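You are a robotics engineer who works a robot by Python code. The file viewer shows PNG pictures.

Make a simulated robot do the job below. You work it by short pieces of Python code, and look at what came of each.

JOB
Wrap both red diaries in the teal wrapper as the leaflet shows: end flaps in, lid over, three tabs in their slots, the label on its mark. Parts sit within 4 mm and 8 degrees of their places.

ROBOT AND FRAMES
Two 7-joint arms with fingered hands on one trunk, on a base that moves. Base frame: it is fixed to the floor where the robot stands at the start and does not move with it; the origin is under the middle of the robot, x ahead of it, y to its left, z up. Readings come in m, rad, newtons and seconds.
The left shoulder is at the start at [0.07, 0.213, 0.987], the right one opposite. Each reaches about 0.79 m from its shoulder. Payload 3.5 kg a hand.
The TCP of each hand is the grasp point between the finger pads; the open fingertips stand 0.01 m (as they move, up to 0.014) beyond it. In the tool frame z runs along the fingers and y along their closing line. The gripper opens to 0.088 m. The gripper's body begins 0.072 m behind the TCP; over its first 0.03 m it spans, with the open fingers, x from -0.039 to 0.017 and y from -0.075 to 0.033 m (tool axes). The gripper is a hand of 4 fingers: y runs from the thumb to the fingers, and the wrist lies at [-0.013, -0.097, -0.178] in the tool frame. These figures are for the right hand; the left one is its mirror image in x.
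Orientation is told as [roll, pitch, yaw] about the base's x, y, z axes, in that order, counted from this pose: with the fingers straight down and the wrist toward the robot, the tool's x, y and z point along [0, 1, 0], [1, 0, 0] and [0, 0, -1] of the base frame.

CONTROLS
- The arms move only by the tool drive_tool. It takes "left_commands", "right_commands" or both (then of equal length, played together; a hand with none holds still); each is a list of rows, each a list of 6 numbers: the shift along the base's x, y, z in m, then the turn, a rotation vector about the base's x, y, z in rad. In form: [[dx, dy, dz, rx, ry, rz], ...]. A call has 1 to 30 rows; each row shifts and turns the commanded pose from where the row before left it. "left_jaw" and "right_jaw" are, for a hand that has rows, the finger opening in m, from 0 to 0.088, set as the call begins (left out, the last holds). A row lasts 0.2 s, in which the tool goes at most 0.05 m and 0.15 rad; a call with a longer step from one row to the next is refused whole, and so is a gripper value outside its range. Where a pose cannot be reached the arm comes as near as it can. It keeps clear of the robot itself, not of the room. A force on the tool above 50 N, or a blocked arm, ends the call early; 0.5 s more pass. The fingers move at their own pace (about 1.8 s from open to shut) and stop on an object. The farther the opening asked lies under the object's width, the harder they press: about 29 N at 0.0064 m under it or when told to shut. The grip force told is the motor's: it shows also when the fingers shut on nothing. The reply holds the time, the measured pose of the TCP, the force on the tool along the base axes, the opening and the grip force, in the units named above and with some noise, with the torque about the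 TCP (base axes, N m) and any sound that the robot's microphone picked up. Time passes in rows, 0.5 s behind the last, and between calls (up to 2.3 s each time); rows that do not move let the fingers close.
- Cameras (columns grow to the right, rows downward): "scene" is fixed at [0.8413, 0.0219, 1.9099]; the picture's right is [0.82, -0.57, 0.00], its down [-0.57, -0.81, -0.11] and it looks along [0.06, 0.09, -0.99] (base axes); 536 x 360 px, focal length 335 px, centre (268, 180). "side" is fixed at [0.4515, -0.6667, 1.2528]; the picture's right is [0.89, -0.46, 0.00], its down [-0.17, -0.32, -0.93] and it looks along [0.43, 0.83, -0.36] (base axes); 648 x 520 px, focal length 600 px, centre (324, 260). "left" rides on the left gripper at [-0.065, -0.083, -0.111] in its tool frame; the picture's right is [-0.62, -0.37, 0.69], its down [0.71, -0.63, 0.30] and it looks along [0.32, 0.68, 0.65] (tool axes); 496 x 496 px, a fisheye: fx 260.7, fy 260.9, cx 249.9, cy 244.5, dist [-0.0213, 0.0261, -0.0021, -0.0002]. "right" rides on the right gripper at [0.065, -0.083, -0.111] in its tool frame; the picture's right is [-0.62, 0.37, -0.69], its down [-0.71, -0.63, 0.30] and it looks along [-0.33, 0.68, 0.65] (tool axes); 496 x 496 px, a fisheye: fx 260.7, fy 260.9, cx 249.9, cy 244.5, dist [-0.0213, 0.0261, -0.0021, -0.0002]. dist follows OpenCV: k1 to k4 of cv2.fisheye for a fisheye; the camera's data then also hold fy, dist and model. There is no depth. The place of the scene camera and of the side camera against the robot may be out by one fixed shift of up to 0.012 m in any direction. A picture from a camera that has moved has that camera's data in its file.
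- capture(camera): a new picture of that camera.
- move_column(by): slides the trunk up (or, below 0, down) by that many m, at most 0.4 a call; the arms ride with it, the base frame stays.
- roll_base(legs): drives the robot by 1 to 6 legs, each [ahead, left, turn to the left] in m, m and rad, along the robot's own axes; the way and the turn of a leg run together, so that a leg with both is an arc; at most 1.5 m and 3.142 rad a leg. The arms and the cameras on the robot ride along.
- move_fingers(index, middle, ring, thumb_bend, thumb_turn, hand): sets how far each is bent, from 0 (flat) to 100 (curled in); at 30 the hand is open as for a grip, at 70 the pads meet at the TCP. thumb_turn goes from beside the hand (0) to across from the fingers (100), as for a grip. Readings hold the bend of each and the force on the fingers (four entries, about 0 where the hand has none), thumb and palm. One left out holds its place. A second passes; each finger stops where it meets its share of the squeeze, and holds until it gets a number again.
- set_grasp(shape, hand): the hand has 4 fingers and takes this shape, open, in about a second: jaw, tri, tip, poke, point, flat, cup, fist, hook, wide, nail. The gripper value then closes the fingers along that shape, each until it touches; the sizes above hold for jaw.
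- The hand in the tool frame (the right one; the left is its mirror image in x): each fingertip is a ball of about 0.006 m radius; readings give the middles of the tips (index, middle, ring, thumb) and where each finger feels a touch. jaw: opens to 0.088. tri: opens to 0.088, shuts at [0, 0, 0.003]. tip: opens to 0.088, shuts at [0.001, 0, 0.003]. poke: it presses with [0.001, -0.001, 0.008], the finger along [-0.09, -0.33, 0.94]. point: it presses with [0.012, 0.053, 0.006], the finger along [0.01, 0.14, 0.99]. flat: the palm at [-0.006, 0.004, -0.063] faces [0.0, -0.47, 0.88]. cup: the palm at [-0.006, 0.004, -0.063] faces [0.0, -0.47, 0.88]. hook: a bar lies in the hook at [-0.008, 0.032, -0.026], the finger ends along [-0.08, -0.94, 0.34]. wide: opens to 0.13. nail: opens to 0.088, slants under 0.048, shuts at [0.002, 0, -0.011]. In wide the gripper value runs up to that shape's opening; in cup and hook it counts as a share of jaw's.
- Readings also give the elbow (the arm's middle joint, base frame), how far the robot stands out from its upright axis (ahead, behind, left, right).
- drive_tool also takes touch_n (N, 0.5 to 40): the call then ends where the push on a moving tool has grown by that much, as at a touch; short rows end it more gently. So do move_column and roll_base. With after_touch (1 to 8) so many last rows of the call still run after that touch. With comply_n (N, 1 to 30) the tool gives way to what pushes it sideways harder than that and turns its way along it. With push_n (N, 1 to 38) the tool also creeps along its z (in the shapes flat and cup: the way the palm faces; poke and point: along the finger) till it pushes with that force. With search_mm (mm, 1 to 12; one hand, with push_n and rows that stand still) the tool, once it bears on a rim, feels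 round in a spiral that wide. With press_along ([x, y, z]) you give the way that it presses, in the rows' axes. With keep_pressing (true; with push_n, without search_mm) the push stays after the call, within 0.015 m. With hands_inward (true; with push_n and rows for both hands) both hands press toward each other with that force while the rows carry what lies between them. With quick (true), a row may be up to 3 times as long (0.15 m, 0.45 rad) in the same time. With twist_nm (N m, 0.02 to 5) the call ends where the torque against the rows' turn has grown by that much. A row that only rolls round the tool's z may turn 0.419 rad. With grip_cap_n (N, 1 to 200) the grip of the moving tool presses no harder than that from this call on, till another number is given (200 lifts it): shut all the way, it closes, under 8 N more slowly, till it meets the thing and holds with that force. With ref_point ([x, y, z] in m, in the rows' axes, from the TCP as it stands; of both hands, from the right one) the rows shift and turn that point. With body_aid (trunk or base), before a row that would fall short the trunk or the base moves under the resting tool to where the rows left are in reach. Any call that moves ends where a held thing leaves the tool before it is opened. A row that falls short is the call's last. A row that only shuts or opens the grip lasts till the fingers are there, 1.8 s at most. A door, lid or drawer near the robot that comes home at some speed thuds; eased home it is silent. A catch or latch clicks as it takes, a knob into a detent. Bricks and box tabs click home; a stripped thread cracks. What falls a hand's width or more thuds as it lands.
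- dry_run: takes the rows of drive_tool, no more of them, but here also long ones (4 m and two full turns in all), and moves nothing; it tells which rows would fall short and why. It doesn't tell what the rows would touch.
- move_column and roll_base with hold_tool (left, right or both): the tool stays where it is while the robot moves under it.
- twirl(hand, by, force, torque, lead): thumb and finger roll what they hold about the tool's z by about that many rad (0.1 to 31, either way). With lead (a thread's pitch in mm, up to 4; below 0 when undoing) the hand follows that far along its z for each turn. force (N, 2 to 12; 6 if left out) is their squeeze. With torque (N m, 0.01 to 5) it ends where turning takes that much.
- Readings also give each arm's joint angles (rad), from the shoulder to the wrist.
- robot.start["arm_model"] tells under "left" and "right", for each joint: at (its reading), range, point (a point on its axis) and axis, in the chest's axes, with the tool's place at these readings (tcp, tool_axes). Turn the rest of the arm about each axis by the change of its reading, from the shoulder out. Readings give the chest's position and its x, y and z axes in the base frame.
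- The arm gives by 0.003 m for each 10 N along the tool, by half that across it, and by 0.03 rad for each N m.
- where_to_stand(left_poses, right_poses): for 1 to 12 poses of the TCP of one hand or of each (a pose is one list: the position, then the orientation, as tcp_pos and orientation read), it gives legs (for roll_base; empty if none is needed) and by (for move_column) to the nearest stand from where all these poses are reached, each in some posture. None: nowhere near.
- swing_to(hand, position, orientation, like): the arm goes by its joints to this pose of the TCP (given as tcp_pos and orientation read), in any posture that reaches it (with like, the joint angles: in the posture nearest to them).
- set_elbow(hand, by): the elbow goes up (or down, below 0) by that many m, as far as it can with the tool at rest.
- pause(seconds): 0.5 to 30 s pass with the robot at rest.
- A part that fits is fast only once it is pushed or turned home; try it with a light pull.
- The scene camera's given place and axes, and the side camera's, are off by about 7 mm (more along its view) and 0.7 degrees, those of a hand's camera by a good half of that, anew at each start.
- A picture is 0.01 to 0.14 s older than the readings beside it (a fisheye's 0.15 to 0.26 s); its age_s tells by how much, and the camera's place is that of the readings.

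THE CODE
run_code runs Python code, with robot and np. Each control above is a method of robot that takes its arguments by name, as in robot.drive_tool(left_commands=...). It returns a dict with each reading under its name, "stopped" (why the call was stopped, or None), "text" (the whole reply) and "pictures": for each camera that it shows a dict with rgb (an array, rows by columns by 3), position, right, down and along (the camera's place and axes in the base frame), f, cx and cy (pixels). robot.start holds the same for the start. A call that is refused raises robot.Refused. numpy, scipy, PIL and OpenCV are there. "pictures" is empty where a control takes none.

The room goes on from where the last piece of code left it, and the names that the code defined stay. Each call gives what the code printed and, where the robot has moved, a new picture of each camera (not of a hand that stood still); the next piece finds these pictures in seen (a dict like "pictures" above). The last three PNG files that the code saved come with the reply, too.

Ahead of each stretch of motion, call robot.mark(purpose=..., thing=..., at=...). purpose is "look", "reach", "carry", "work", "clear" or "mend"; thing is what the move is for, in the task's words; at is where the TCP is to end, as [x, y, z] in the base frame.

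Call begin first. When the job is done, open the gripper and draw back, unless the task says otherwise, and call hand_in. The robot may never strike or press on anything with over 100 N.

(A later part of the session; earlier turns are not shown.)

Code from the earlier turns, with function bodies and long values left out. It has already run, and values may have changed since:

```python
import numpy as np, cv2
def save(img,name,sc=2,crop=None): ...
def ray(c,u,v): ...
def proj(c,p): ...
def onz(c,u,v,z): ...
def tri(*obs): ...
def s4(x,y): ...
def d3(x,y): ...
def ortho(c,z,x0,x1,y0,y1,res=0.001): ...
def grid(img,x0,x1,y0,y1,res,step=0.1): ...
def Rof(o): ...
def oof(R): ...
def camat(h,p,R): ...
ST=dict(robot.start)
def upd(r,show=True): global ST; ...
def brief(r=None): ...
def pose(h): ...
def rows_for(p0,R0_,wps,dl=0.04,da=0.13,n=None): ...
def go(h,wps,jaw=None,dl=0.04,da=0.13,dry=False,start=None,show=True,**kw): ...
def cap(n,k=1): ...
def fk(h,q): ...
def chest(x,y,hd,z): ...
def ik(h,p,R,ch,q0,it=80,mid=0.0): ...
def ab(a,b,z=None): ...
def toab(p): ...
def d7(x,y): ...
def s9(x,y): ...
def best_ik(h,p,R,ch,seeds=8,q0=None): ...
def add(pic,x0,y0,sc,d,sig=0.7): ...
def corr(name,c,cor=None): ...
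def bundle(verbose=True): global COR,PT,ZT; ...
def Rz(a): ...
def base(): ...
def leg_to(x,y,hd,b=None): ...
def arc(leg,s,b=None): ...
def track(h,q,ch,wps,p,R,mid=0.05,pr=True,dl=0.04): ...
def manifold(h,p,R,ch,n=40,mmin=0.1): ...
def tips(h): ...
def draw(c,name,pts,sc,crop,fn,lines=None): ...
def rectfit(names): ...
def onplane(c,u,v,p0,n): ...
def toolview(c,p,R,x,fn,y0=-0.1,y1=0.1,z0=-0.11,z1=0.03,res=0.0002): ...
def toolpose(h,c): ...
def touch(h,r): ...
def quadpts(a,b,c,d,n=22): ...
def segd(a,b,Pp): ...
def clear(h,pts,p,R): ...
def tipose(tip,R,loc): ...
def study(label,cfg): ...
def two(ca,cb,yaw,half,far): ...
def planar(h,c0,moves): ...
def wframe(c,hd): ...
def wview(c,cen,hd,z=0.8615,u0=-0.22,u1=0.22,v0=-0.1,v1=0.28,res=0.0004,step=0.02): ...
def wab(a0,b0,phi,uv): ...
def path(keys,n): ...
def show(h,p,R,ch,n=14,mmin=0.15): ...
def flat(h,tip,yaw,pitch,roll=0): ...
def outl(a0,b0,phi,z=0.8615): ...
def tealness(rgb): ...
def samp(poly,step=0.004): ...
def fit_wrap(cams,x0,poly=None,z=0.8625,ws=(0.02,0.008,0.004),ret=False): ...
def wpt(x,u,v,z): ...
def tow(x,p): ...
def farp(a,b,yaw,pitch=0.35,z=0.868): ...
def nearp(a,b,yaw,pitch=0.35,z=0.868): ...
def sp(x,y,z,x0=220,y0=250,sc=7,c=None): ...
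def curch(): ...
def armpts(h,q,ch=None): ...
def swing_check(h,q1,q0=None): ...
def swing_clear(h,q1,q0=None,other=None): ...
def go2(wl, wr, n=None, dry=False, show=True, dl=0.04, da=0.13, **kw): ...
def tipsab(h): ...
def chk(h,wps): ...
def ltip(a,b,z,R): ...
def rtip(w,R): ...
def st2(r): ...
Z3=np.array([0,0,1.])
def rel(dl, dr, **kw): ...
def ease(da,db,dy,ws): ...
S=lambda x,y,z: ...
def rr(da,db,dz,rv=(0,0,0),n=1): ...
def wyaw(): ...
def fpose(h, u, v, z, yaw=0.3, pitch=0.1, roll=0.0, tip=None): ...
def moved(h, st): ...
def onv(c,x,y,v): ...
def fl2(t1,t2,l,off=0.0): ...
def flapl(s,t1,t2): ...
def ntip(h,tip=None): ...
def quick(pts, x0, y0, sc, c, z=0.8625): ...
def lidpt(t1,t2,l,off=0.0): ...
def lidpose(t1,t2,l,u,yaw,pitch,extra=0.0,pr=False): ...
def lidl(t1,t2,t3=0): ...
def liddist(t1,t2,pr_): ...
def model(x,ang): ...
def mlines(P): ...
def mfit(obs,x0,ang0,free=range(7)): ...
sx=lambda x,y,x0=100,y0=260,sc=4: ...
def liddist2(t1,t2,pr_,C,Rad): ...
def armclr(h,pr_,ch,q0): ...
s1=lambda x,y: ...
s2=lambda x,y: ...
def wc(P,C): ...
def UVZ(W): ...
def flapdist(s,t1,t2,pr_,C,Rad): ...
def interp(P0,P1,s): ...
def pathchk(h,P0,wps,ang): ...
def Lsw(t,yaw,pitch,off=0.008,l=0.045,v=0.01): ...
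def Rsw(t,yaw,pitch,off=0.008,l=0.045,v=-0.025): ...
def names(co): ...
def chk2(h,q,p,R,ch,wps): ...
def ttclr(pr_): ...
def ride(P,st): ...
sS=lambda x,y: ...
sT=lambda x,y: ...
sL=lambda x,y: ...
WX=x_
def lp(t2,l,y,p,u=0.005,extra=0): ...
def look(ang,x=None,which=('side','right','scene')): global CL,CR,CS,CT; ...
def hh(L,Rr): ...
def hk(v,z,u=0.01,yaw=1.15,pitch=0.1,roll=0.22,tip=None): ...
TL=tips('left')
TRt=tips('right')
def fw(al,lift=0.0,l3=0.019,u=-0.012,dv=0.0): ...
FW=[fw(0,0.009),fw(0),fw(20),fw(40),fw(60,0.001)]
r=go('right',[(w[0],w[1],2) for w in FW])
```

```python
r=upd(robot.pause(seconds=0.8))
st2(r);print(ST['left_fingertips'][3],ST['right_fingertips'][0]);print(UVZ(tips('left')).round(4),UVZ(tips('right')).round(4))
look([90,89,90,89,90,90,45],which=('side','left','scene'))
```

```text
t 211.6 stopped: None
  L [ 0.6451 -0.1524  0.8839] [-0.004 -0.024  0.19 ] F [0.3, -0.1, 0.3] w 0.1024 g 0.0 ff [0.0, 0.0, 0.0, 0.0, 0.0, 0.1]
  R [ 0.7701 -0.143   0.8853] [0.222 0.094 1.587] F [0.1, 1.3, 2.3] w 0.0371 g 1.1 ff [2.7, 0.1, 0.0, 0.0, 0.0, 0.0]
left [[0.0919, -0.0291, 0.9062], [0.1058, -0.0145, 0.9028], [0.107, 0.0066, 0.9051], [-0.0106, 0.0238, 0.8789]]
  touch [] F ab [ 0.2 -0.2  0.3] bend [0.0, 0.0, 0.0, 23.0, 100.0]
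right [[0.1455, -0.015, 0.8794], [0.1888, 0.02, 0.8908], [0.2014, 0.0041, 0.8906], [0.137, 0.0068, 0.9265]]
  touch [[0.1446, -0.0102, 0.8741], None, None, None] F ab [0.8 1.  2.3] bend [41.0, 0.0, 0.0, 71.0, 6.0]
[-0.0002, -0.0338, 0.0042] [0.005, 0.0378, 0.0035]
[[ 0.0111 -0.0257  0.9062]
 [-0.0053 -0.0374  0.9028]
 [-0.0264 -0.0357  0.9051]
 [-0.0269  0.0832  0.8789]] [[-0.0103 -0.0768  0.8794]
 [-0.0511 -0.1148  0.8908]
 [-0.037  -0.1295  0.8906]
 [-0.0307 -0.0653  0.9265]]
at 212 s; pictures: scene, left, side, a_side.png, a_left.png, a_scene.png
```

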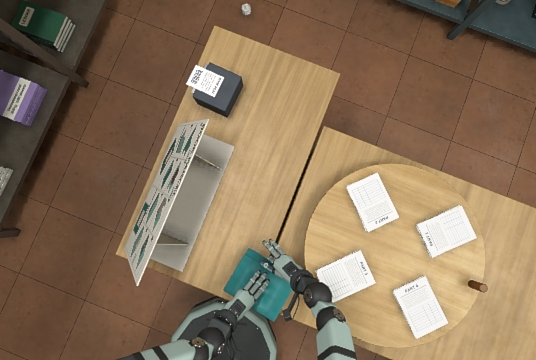

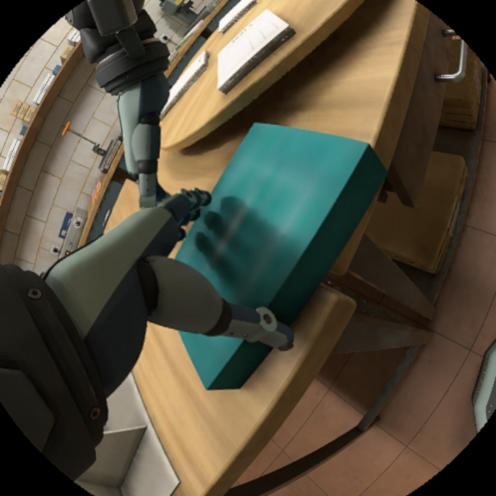

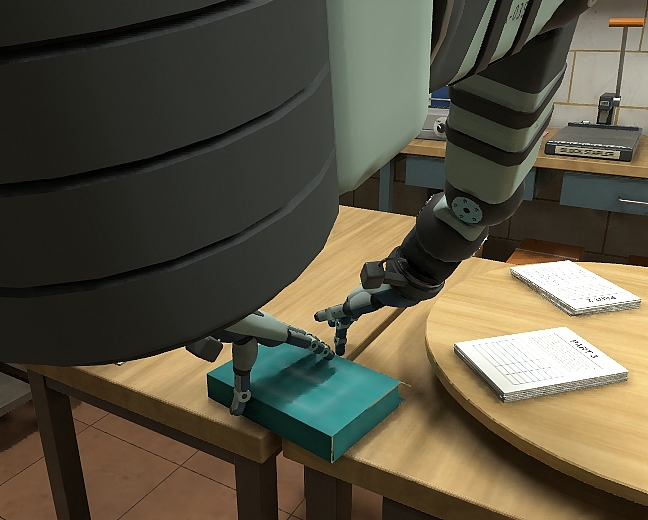

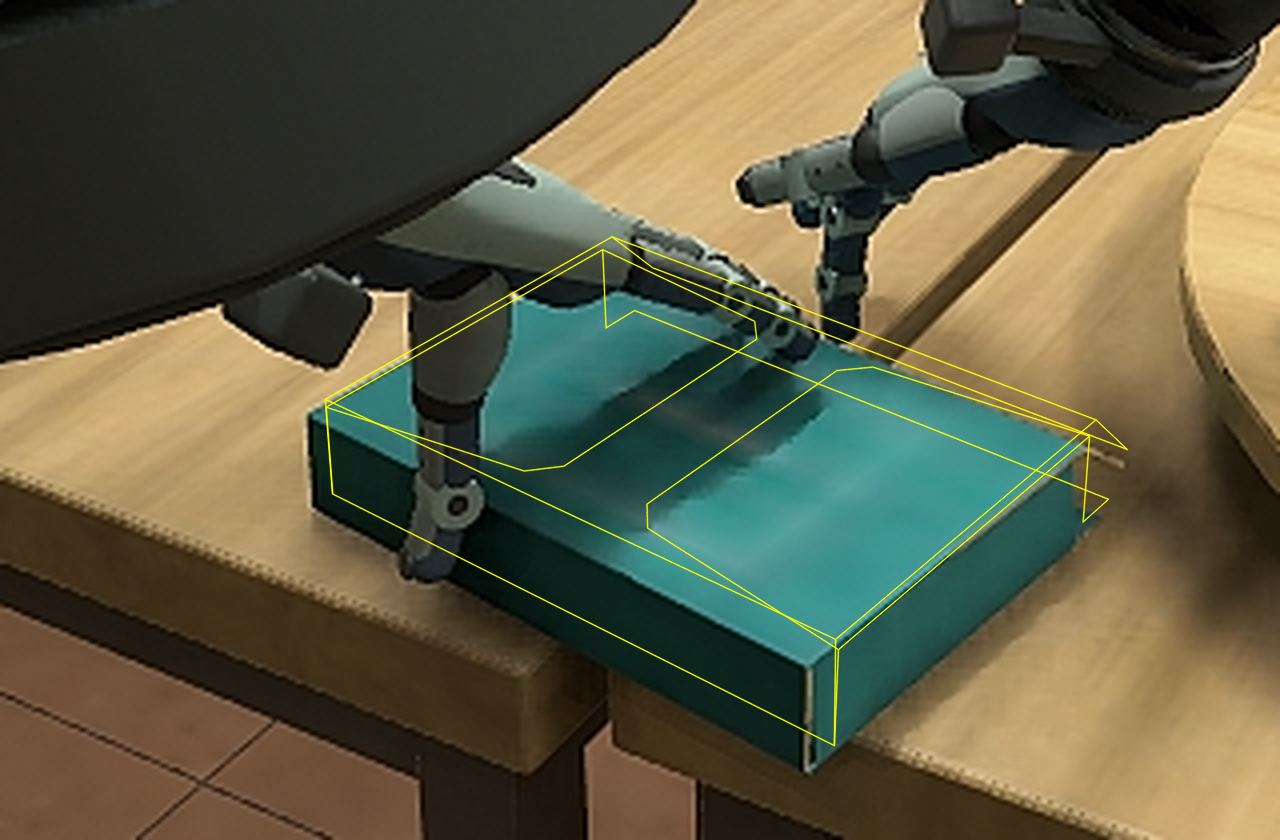

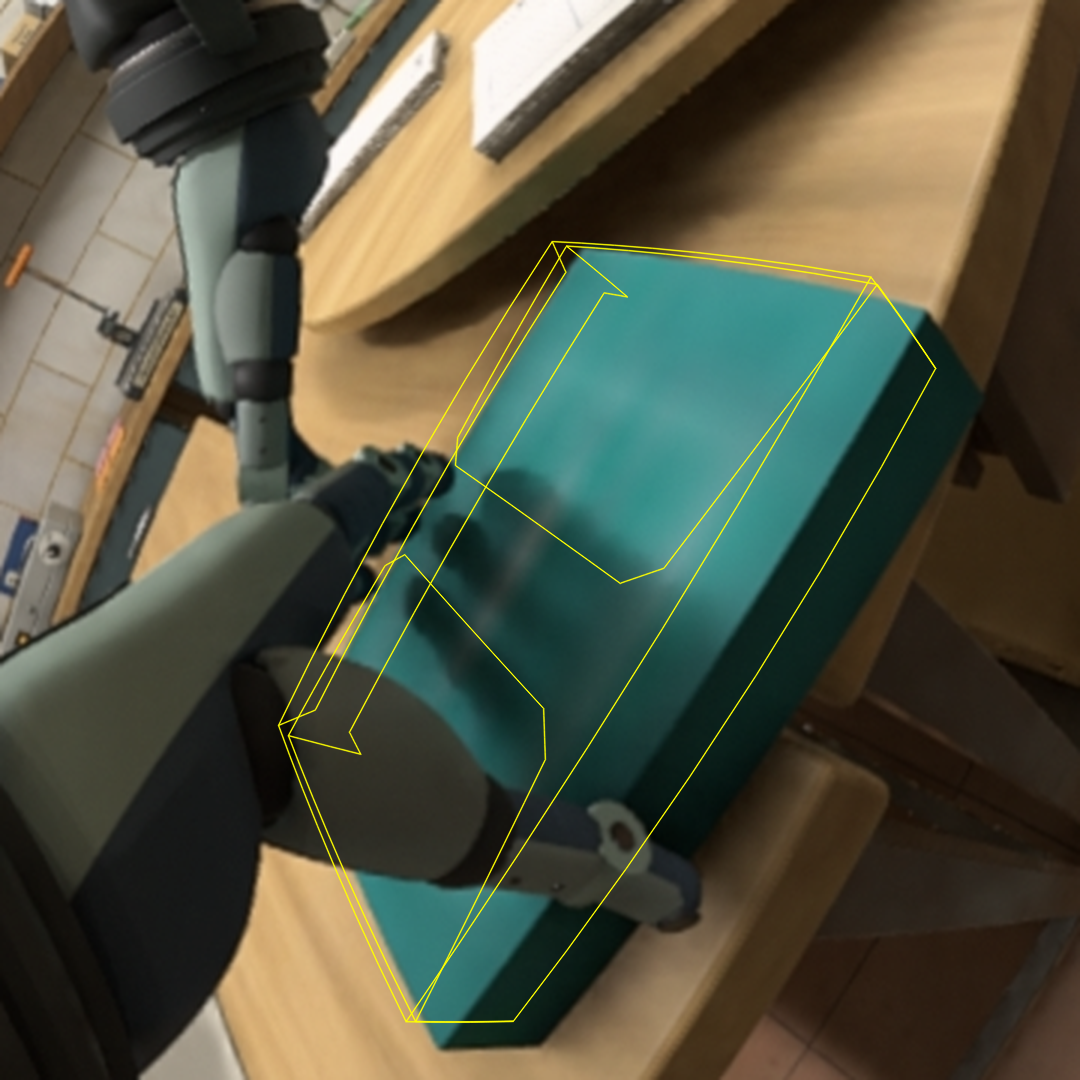

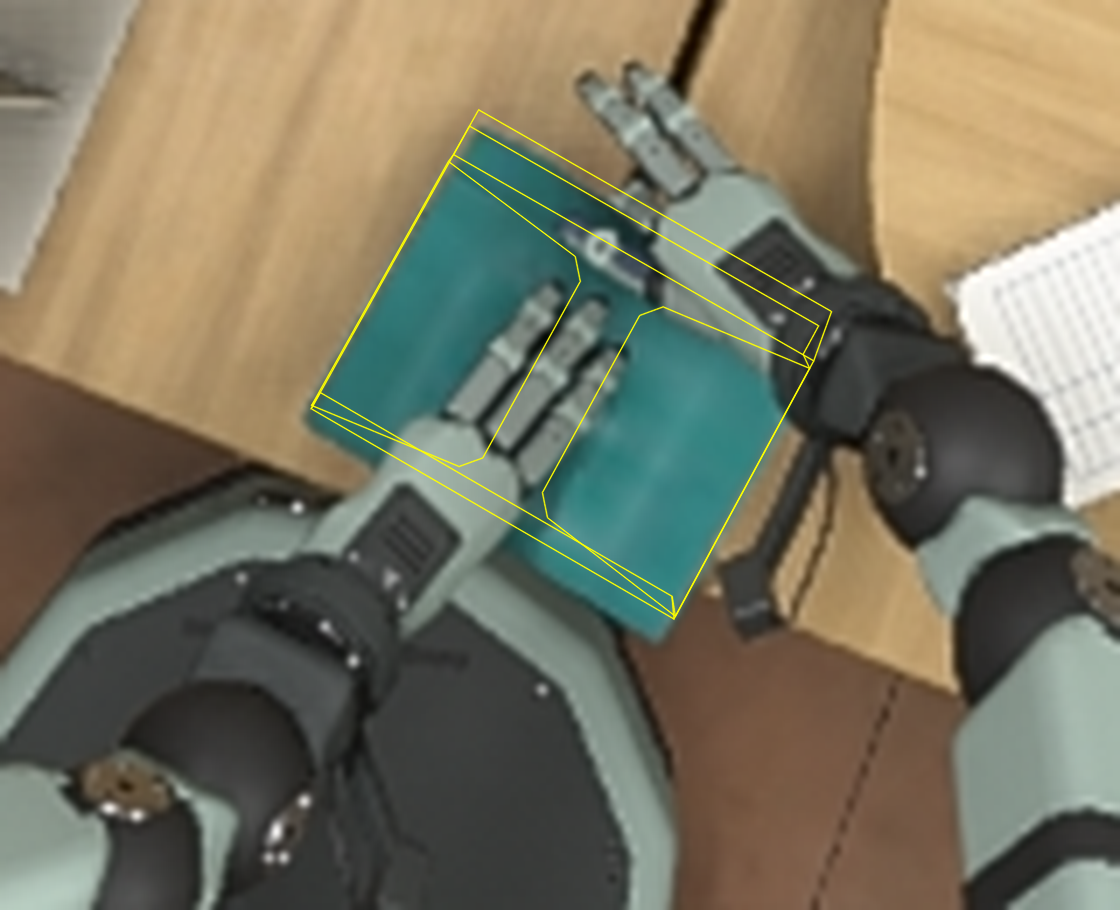

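```python
r=upd(robot.move_fingers(hand='left',thumb_bend=56))
st2(r);print(ST['left_fingertips'][3],ST['right_fingertips'][0]);print(UVZ(tips('left')).round(4),UVZ(tips('right')).round(4))
look([90,89,90,89,90,90,45],which=('side','scene'))
```

```text
t 213.2 stopped: None
  L [ 0.6451 -0.1524  0.8839] [-0.004 -0.024  0.19 ] F [-0.5, -0.4, 0.4] w 0.1019 g 0.1 ff [0.0, 0.0, 0.1, 0.1, 0.1, 0.1]
  R [ 0.77   -0.1431  0.8853] [0.222 0.095 1.587] F [1.1, 1.5, 1.7] w 0.0371 g 1.9 ff [2.5, 0.0, 0.0, 0.0, 0.0, 0.0]
left [[0.0919, -0.0291, 0.9062], [0.1058, -0.0145, 0.9028], [0.107, 0.0066, 0.9051], [-0.0079, 0.0246, 0.8785]]
  touch [] F ab [-0.6 -0.1  0.4] bend [0.0, 0.0, 0.0, 32.0, 100.0]
right [[0.1453, -0.0151, 0.8794], [0.1887, 0.02, 0.8907], [0.2013, 0.004, 0.8905], [0.1369, 0.0068, 0.9264]]
  touch [[0.1437, -0.0094, 0.8744], None, None, None] F ab [1.7 0.6 1.7] bend [41.0, 0.0, 0.0, 71.0, 6.0]
[0.0016, -0.0316, 0.0046] [0.005, 0.0378, 0.0035]
[[ 0.0111 -0.0257  0.9062]
 [-0.0053 -0.0374  0.9028]
 [-0.0264 -0.0357  0.9051]
 [-0.0281  0.0806  0.8785]] [[-0.0103 -0.0766  0.8794]
 [-0.051  -0.1147  0.8907]
 [-0.037  -0.1293  0.8905]
 [-0.0307 -0.0652  0.9264]]
at 213 s; pictures: scene, side, a_side.png, a_scene.png
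```

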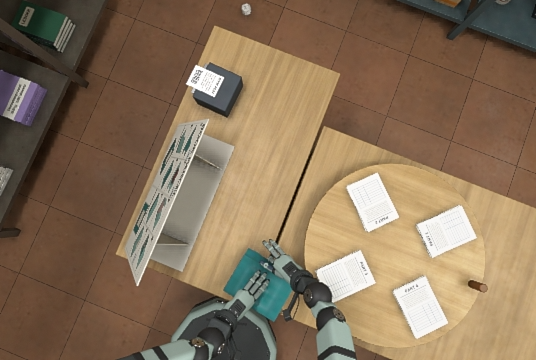

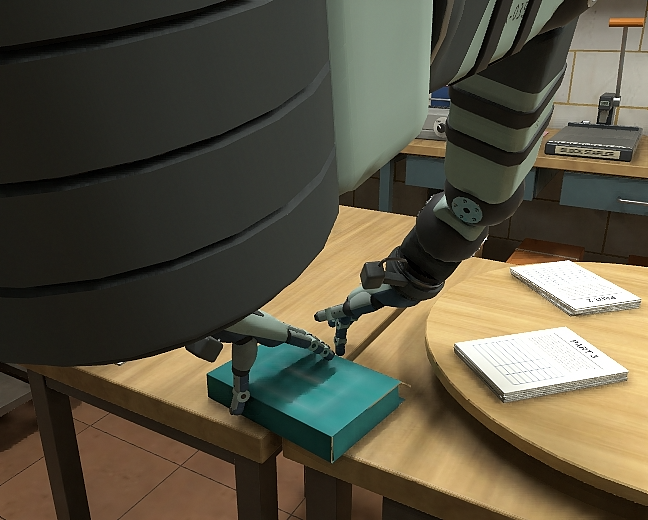

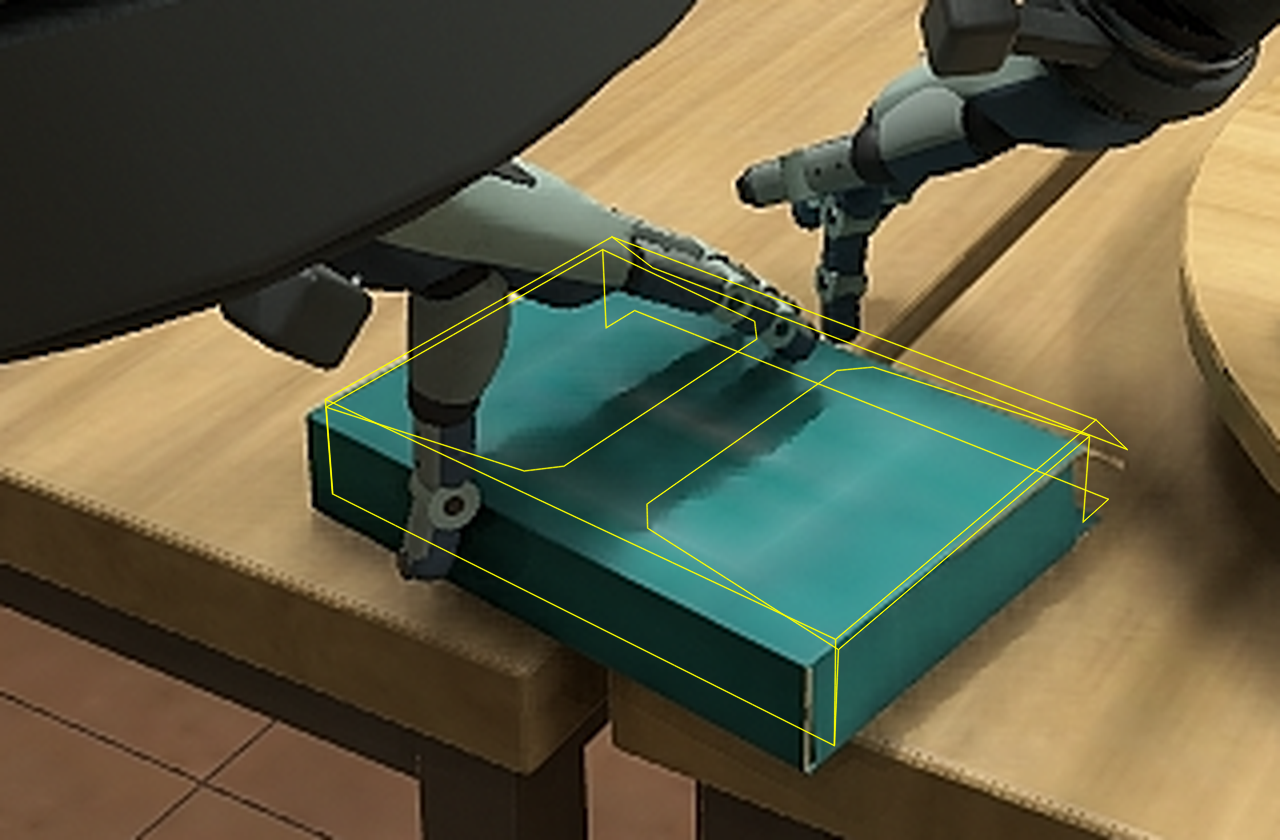

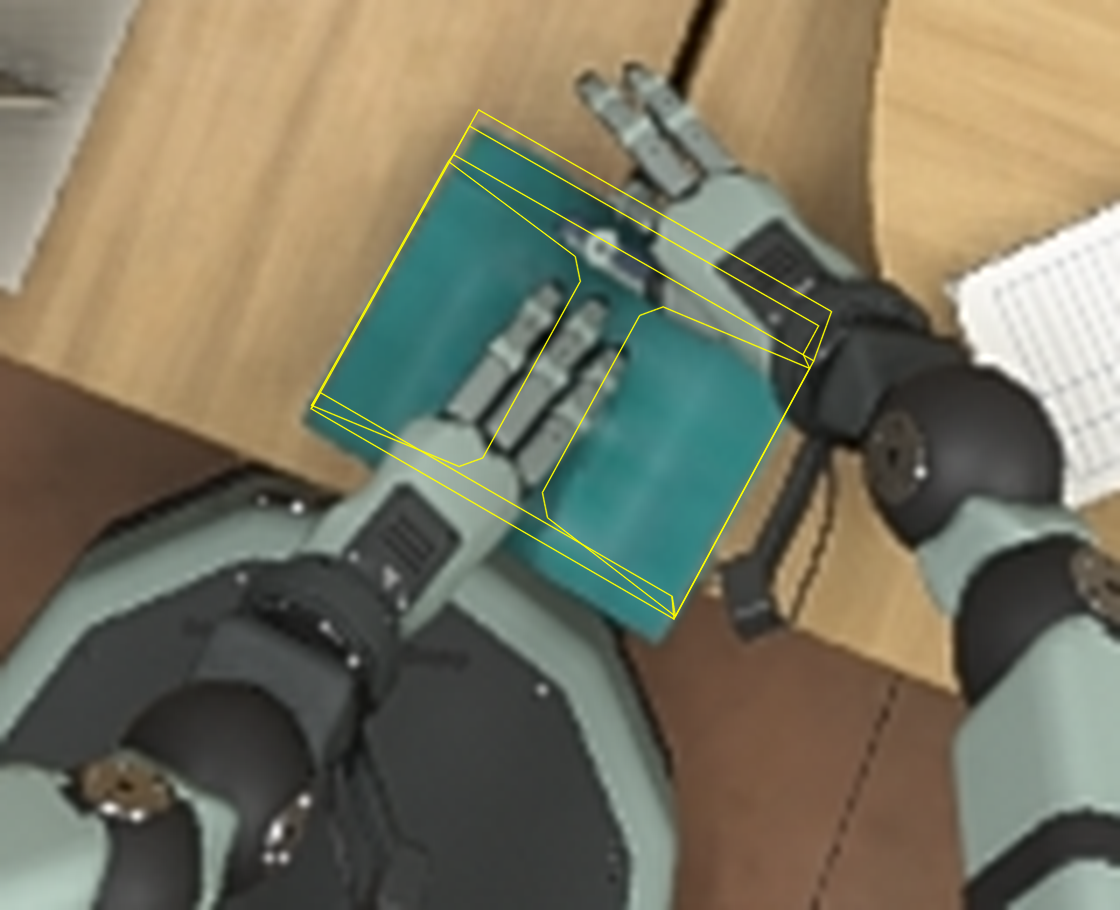

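```python
r=upd(robot.pause(seconds=1.5))
st2(r);print(ST['left_fingertips'][3],ST['right_fingertips'][0]);print(UVZ(tips('left')).round(4),UVZ(tips('right')).round(4))
look([90,89,90,89,90,90,45],which=())
draw(CS,'side',None,5,(190,320,430,480),'/tmp/a_side.png')
```

```text
t 214.7 stopped: None
  L [ 0.6451 -0.1524  0.8839] [-0.004 -0.024  0.19 ] F [-1.1, 0.2, 0.0] w 0.1019 g 0.0 ff [0.0, 0.0, 0.1, 0.0, 0.0, 0.0]
  R [ 0.77   -0.1431  0.8853] [0.222 0.095 1.587] F [1.0, 1.4, 1.8] w 0.0371 g 1.1 ff [2.4, 0.0, 0.0, 0.0, 0.0, 0.1]
left [[0.0919, -0.0291, 0.9062], [0.1058, -0.0145, 0.9028], [0.107, 0.0066, 0.9051], [-0.0079, 0.0246, 0.8785]]
  touch [] F ab [-0.8  0.8  0. ] bend [0.0, 0.0, 0.0, 32.0, 100.0]
right [[0.1453, -0.0151, 0.8794], [0.1887, 0.02, 0.8907], [0.2013, 0.004, 0.8905], [0.1369, 0.0068, 0.9264]]
  touch [[0.1431, -0.0094, 0.8737], None, None, None] F ab [1.6 0.6 1.8] bend [41.0, 0.0, 0.0, 71.0, 6.0]
[0.0016, -0.0316, 0.0046] [0.005, 0.0378, 0.0035]
[[ 0.0111 -0.0257  0.9062]
 [-0.0053 -0.0374  0.9028]
 [-0.0264 -0.0357  0.9051]
 [-0.0281  0.0806  0.8785]] [[-0.0103 -0.0766  0.8794]
 [-0.051  -0.1147  0.8907]
 [-0.037  -0.1293  0.8905]
 [-0.0307 -0.0652  0.9264]]
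at 215 s; pictures: scene, side, a_side.png
```

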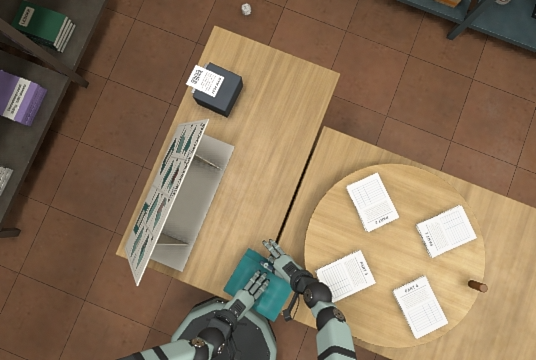

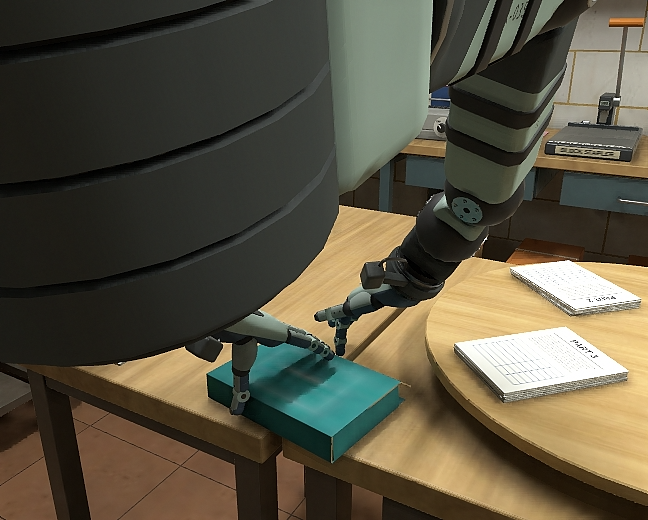

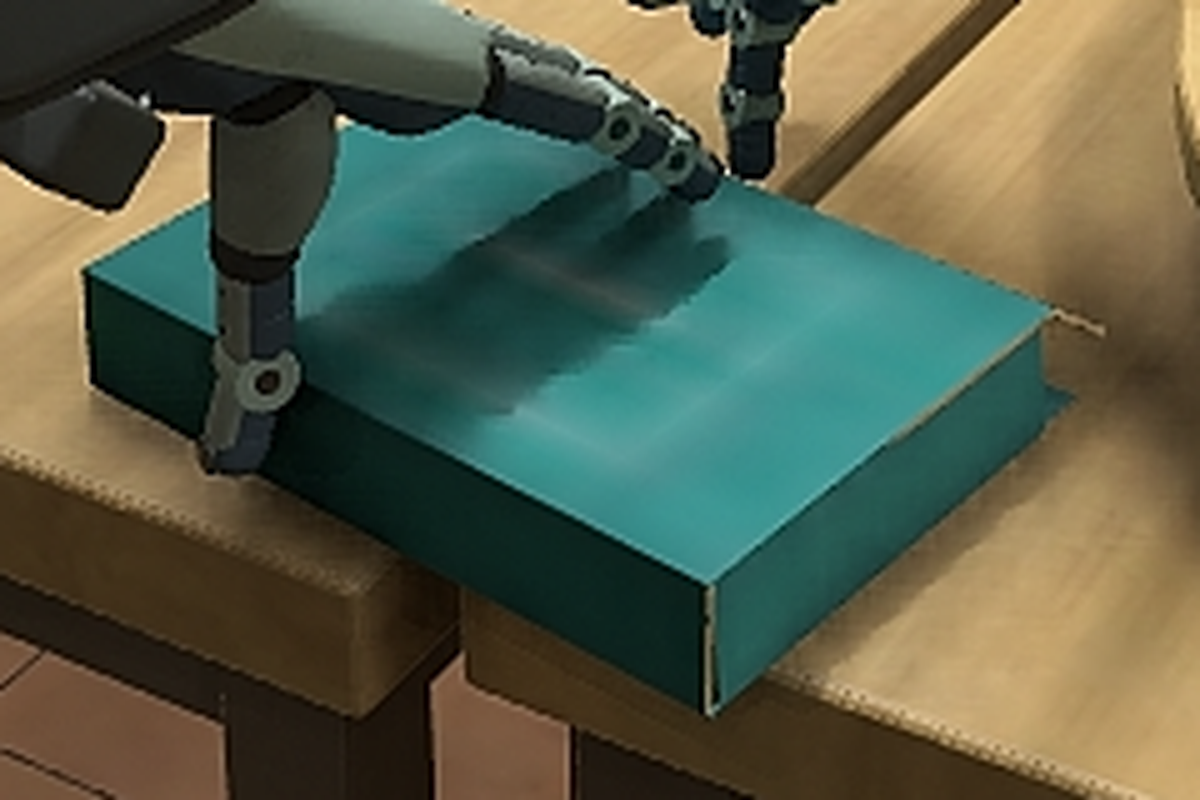

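```python
cs,ct=corr('side',CS),corr('scene',CT)
s5=lambda x,y: sx(x,y,190,320,5)
obs=[(cs,'LH2',s5(85,270)),(cs,'Lh1n',s5(92,385)),(cs,'RH2',s5(708,586)),(cs,'Rh1n',s5(711,714)),(cs,'RH3',s5(1052,310)),(cs,'RE',s5(1103,332)),(cs,'Rcor',s5(1076,398)),(ct,'LH2',sT(305,420)),(ct,'RH2',sT(657,645)),(ct,'LE',sT(474,128))]
x_,a_=mfit(obs,WX,[90,90,90,90,90,90,45],free=[4,5,6]);print(a_)
WX_old=WX.copy();WX=x_
print(UVZ(tips('left')).round(4),UVZ(tips('right')).round(4))
draw(CS,'side',None,5,(190,320,430,480),'/tmp/a_side.png',mlines(model(WX,a_)))
```

```text
pose [ 0.0586 -0.0154] 99.2 ang [90. 90. 90. 90. 88. 93. 37.] res 1.1
[90.     90.     90.     90.     87.7624 92.9177 36.9248]
[[ 0.0082 -0.0351  0.9062]
 [-0.0085 -0.0465  0.9028]
 [-0.0295 -0.0443  0.9051]
 [-0.0288  0.072   0.8785]] [[-0.0143 -0.0856  0.8794]
 [-0.0558 -0.1227  0.8907]
 [-0.0421 -0.1377  0.8905]
 [-0.0345 -0.0737  0.9264]]
at 215 s; pictures: a_side.png
```

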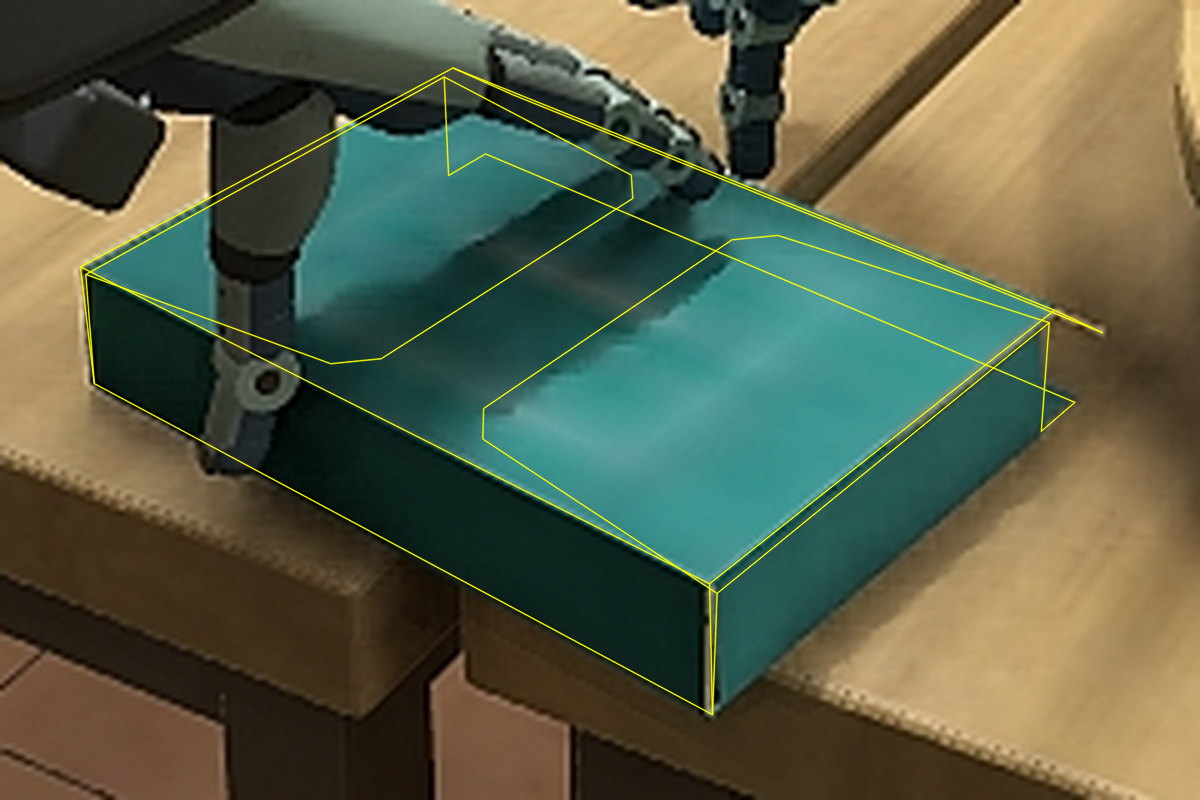

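```python
def wv(du,dv,dz): return wpt(WX,du,dv,0)-wpt(WX,0,0,0)+dz*Z3
def wrows(steps):
    out=[]
    for du,dv,dz,n in steps: out+=[[float(x) for x in np.r_[wv(du,dv,dz)/n,0,0,0]]]*n
    return out
Rr_=wrows([(0,0.0045,-0.003,3),(0,0.0055,-0.001,3),(0,0.005,0.0003,3),(0,0,0,2)])
Ll_=wrows([(0,-0.002,0,2),(0,0,0,9)])
r=upd(robot.drive_tool(left_commands=Ll_,right_commands=Rr_))
def rep(r):
    st2(r);print(ST['left_fingertips'][3],ST['right_fingertips'][0]);print(UVZ(tips('left')).round(4),UVZ(tips('right'))[0].round(4))
rep(r)
look([90,89,90,89,90,90,75],which=('scene',))
draw(CS,'side',None,5,(190,320,430,480),'/tmp/a_side.png')
```

```text
t 217.5 stopped: None
  L [ 0.6453 -0.153   0.8842] [-0.002 -0.024  0.19 ] F [-0.9, -0.5, 0.1] w 0.1126 g 1.1 ff [0.0, 0.0, 0.0, 0.1, 0.5, 0.0]
  R [ 0.7555 -0.151   0.8816] [0.22  0.097 1.584] F [2.1, 0.5, 1.8] w 0.0377 g 0.8 ff [2.3, 0.0, 0.1, 0.1, 0.1, 0.0]
   ["left joints allow a turn about the tool's z of: [2.094, -0.873]", "right joints allow a turn about the tool's z of: [2.269, -1.047]"]
left [[0.0917, -0.0298, 0.9065], [0.1057, -0.0151, 0.9031], [0.1068, 0.006, 0.9055], [-0.0201, 0.0278, 0.8813]]
  touch [None, None, None, [-0.0092, 0.025, 0.8898]] F ab [-1.   0.1  0.1] bend [0.0, 0.0, 0.0, 32.0, 100.0]
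right [[0.1287, -0.0144, 0.8759], [0.1724, 0.0212, 0.8869], [0.185, 0.0052, 0.8867], [0.1205, 0.0083, 0.9226]]
  touch [[0.1268, -0.0095, 0.8706], None, None, None] F ab [ 2.  -0.7  1.8] bend [42.0, 0.0, 0.0, 71.0, 6.0]
[0.0005, -0.0441, 0.0018] [0.0049, 0.0371, 0.0033]
[[ 0.0089 -0.035   0.9065]
 [-0.0079 -0.0464  0.9031]
 [-0.0288 -0.0442  0.9055]
 [-0.03    0.0846  0.8813]] [-0.0122 -0.0691  0.8759]
at 218 s; pictures: scene, right, left, side, a_scene.png, a_side.png
```

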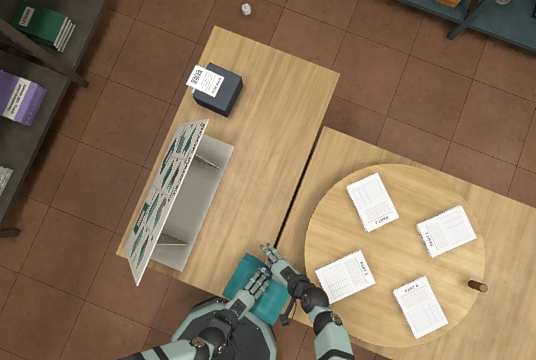

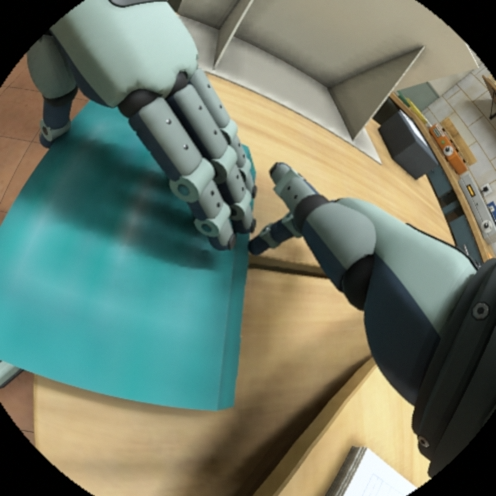

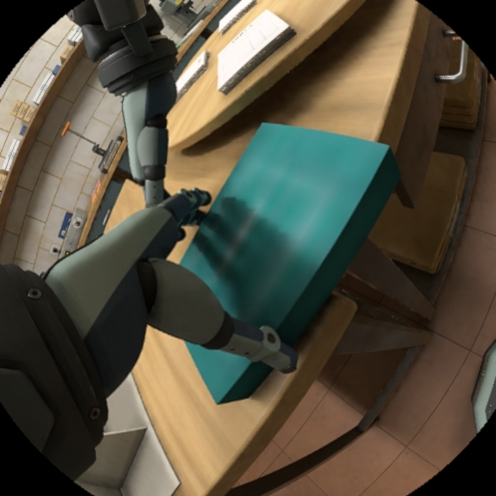

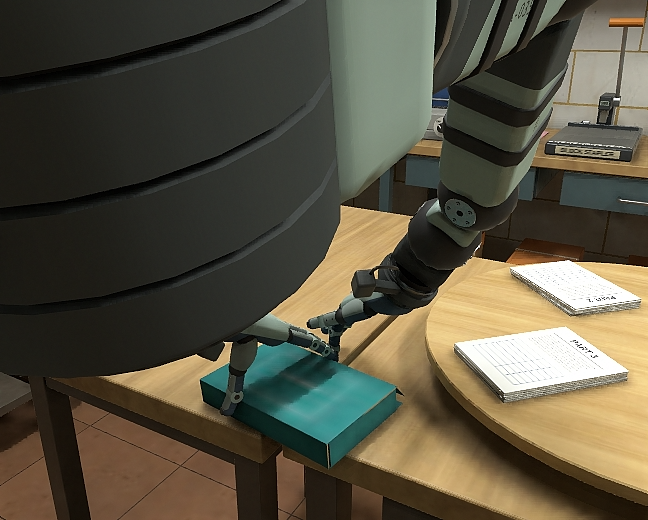

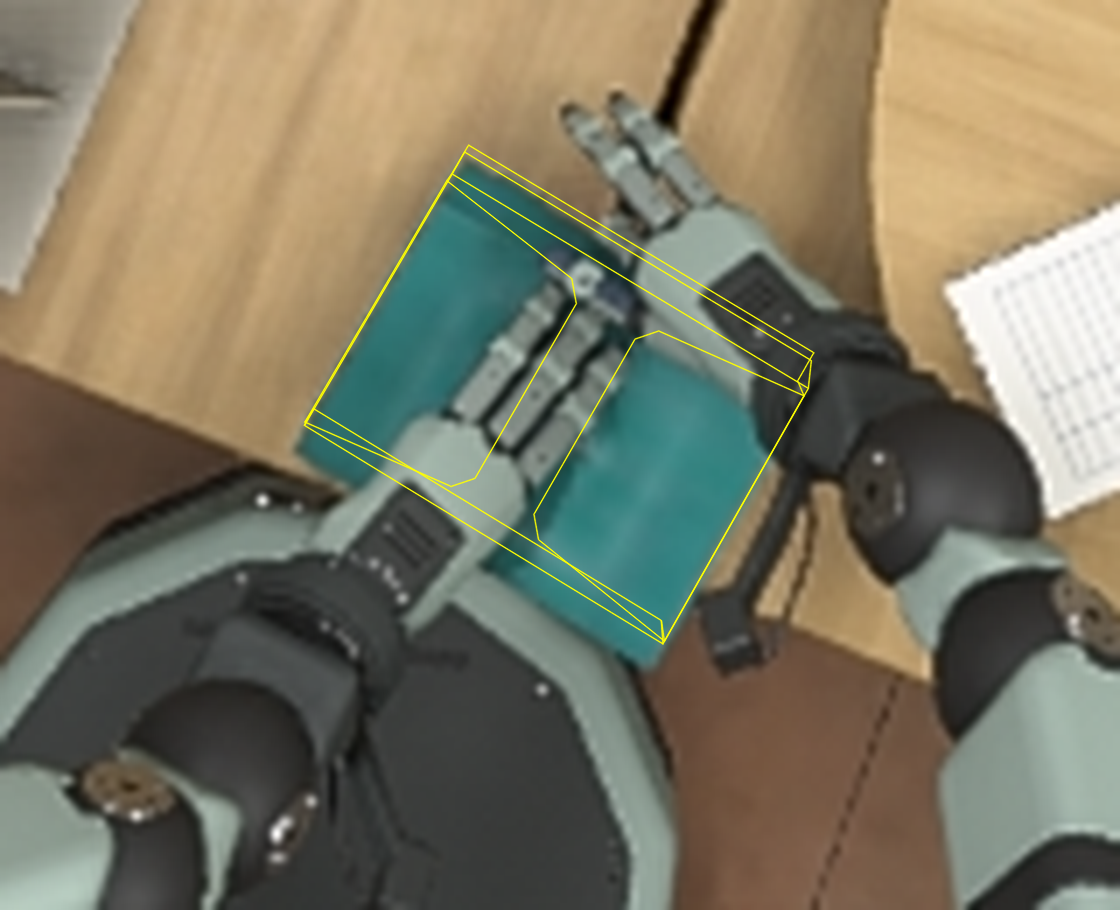

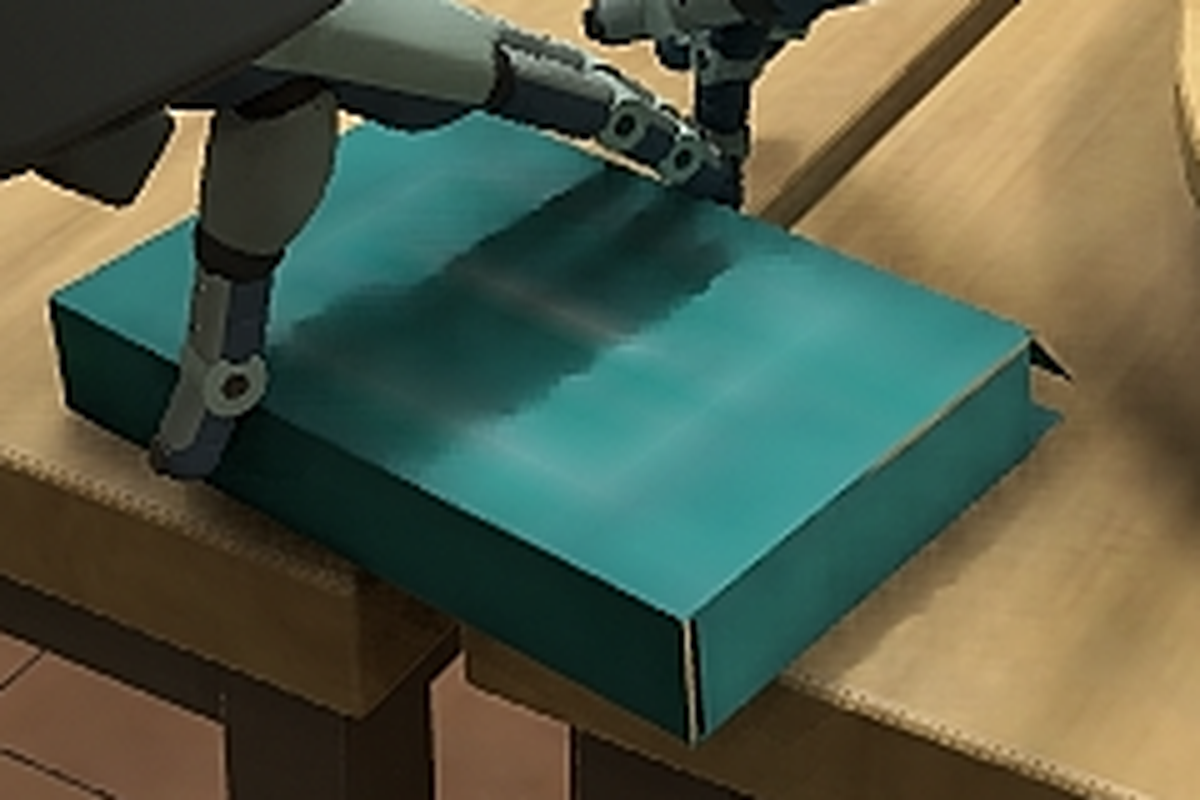

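```python
cs,ct=corr('side',CS),corr('scene',CT)
obs=[(cs,'LH2',s5(50,301)),(cs,'Lh1n',s5(67,405)),(cs,'RH2',s5(688,621)),(cs,'Rh1n',s5(695,744)),(cs,'RH3',s5(1032,334)),(cs,'RE',s5(1072,381)),(cs,'Rcor',s5(1063,415)),(ct,'LH2',sT(297,452)),(ct,'RH2',sT(648,669)),(ct,'LE',sT(465,162))]
x_,a_=mfit(obs,WX,[90,90,90,90,88,92,50],free=[4,5,6]);print(a_)
WX=x_
print(UVZ(tips('left')).round(4),UVZ(tips('right')).round(4))
draw(CS,'side',None,5,(190,320,430,480),'/tmp/a_side.png',mlines(model(WX,a_)))
print('H3',lidpt(a_[4],a_[5],0.1215))
```

```text
pose [ 0.0497 -0.0162] 98.7 ang [90. 90. 90. 90. 83. 98. 50.] res 1.2
[90.     90.     90.     90.     82.8152 97.8261 49.6628]
[[ 0.0071 -0.0437  0.9065]
 [-0.0095 -0.0552  0.9031]
 [-0.0305 -0.0532  0.9055]
 [-0.0329  0.0756  0.8813]] [[-0.0137 -0.0779  0.8759]
 [-0.0555 -0.1157  0.8869]
 [-0.0415 -0.1305  0.8867]
 [-0.0348 -0.0664  0.9226]]
H3 [-0.0581  0.8914]
at 218 s; pictures: a_side.png
```

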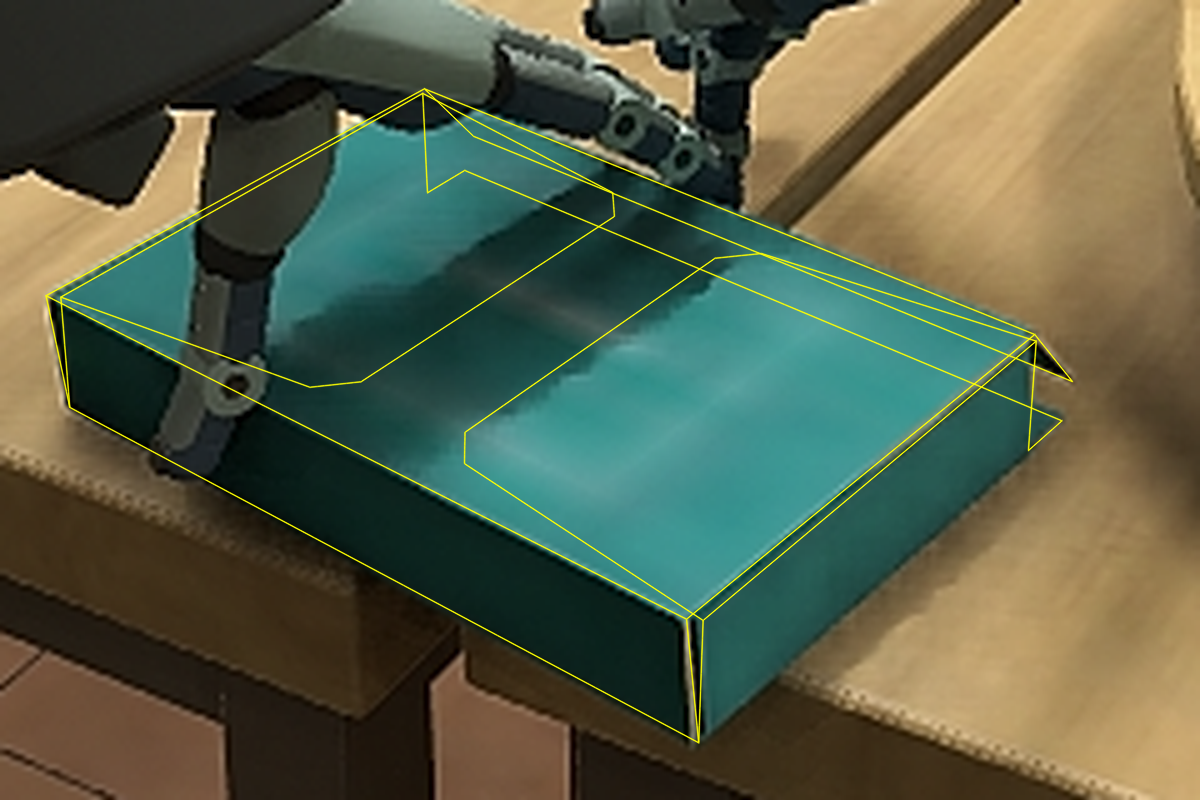

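```python
robot.mark(purpose='work',thing='press the lid down to hold the parcel',at=[float(x) for x in fpose('left',0.01,-0.042,0.896,0.25,-0.03)[0]])
r=upd(robot.drive_tool(left_commands=wrows([(0,0.010,0.0,1),(0,0.008,-0.004,1),(0,0,-0.004,1)]),left_jaw=0.088))
rep(r)
if not r['stopped']:
    r=upd(robot.drive_tool(left_commands=wrows([(0,0,0,5),(0,-0.005,0,4),(0,0,0,1)]),push_n=7,press_along=[0,0,-1],keep_pressing=True))
    rep(r)
look([90,89,90,89,90,90,60],which=('scene',))
draw(CS,'side',None,5,(190,320,430,480),'/tmp/a_side.png')
```

```text
t 218.6 stopped: None
  L [ 0.6265 -0.1654  0.8763] [ 0.002 -0.036  0.171] F [-10.1, -9.0, 2.2] w 0.0 g 0.0 ff [1.6, 3.0, 0.9, 0.0, 13.3, 0.1]
  R [ 0.7594 -0.1481  0.8821] [0.214 0.1   1.567] F [8.7, 8.1, -3.1] w 0.037 g 6.5 ff [12.4, 0.0, 0.0, 0.0, 0.0, 0.0]
   ["left joints allow a turn about the tool's z of: [2.094, -0.873]"]
left [[0.0687, -0.0299, 0.9017], [0.0859, -0.0151, 0.9011], [0.0839, 0.0039, 0.9006], [0.0167, -0.0299, 0.8991]]
  touch [[0.0693, -0.0303, 0.8969], [0.0862, -0.0154, 0.8953], [0.0837, 0.0032, 0.8967], [0.0207, -0.0292, 0.8983]] F ab [-13.4  -2.    2.2] bend [0.0, 0.0, 0.0, 32.0, 30.0]
right [[0.1429, -0.0096, 0.8767], [0.1784, 0.0206, 0.8872], [0.1907, 0.0043, 0.8872], [0.1262, 0.0087, 0.9228]]
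  touch [[0.1394, -0.0097, 0.8774], None, None, None] F ab [11.7  2.  -3.1] bend [35.0, 0.0, 0.0, 71.0, 6.0]
[-0.0295, 0.0341, -0.0216] [0.0007, 0.0458, 0.001]
[[ 0.0107 -0.0209  0.9017]
 [-0.0065 -0.0357  0.9011]
 [-0.025  -0.0308  0.9006]
 [ 0.0185  0.0305  0.8991]] [-0.0205 -0.0911  0.8767]
t 221.1 stopped: None
  L [ 0.6353 -0.16    0.8748] [-0.001 -0.045  0.185] F [-0.6, -2.9, 4.9] w 0.0 g 0.0 ff [0.2, 4.8, 0.5, 0.1, 0.0, 0.1]
  R [ 0.7572 -0.1498  0.8814] [0.221 0.098 1.583] F [3.9, 3.6, -1.4] w 0.0366 g 2.4 ff [4.2, 0.0, 0.0, 0.0, 0.0, 0.0]
   ["left joints allow a turn about the tool's z of: [2.094, -1.047]", 'heard: click, click, click']
left [[0.0775, -0.028, 0.8976], [0.0936, -0.0152, 0.8956], [0.093, 0.0045, 0.8968], [0.0378, -0.039, 0.9156]]
  touch [None, [0.0939, -0.0152, 0.8922], [0.0933, 0.0054, 0.8915], None] F ab [-2.1 -2.1  4.9] bend [0.0, 0.0, 0.0, 32.0, 0.0]
right [[0.1333, -0.0127, 0.8745], [0.1746, 0.0212, 0.8866], [0.1871, 0.0052, 0.8864], [0.1227, 0.0083, 0.9224]]
  touch [[0.13, -0.0122, 0.876], None, None, None] F ab [ 5.2  0.9 -1.4] bend [39.0, 0.0, 0.0, 71.0, 6.0]
[-0.034, 0.048, -0.0386] [0.0036, 0.0399, 0.0039]
[[ 0.0075 -0.0293  0.8976]
 [-0.0075 -0.0433  0.8956]
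 [-0.027  -0.0397  0.8968]
 [ 0.0244  0.0083  0.9156]] [-0.016  -0.0821  0.8745]
at 221 s; pictures: scene, left, side, a_scene.png, a_side.png
```

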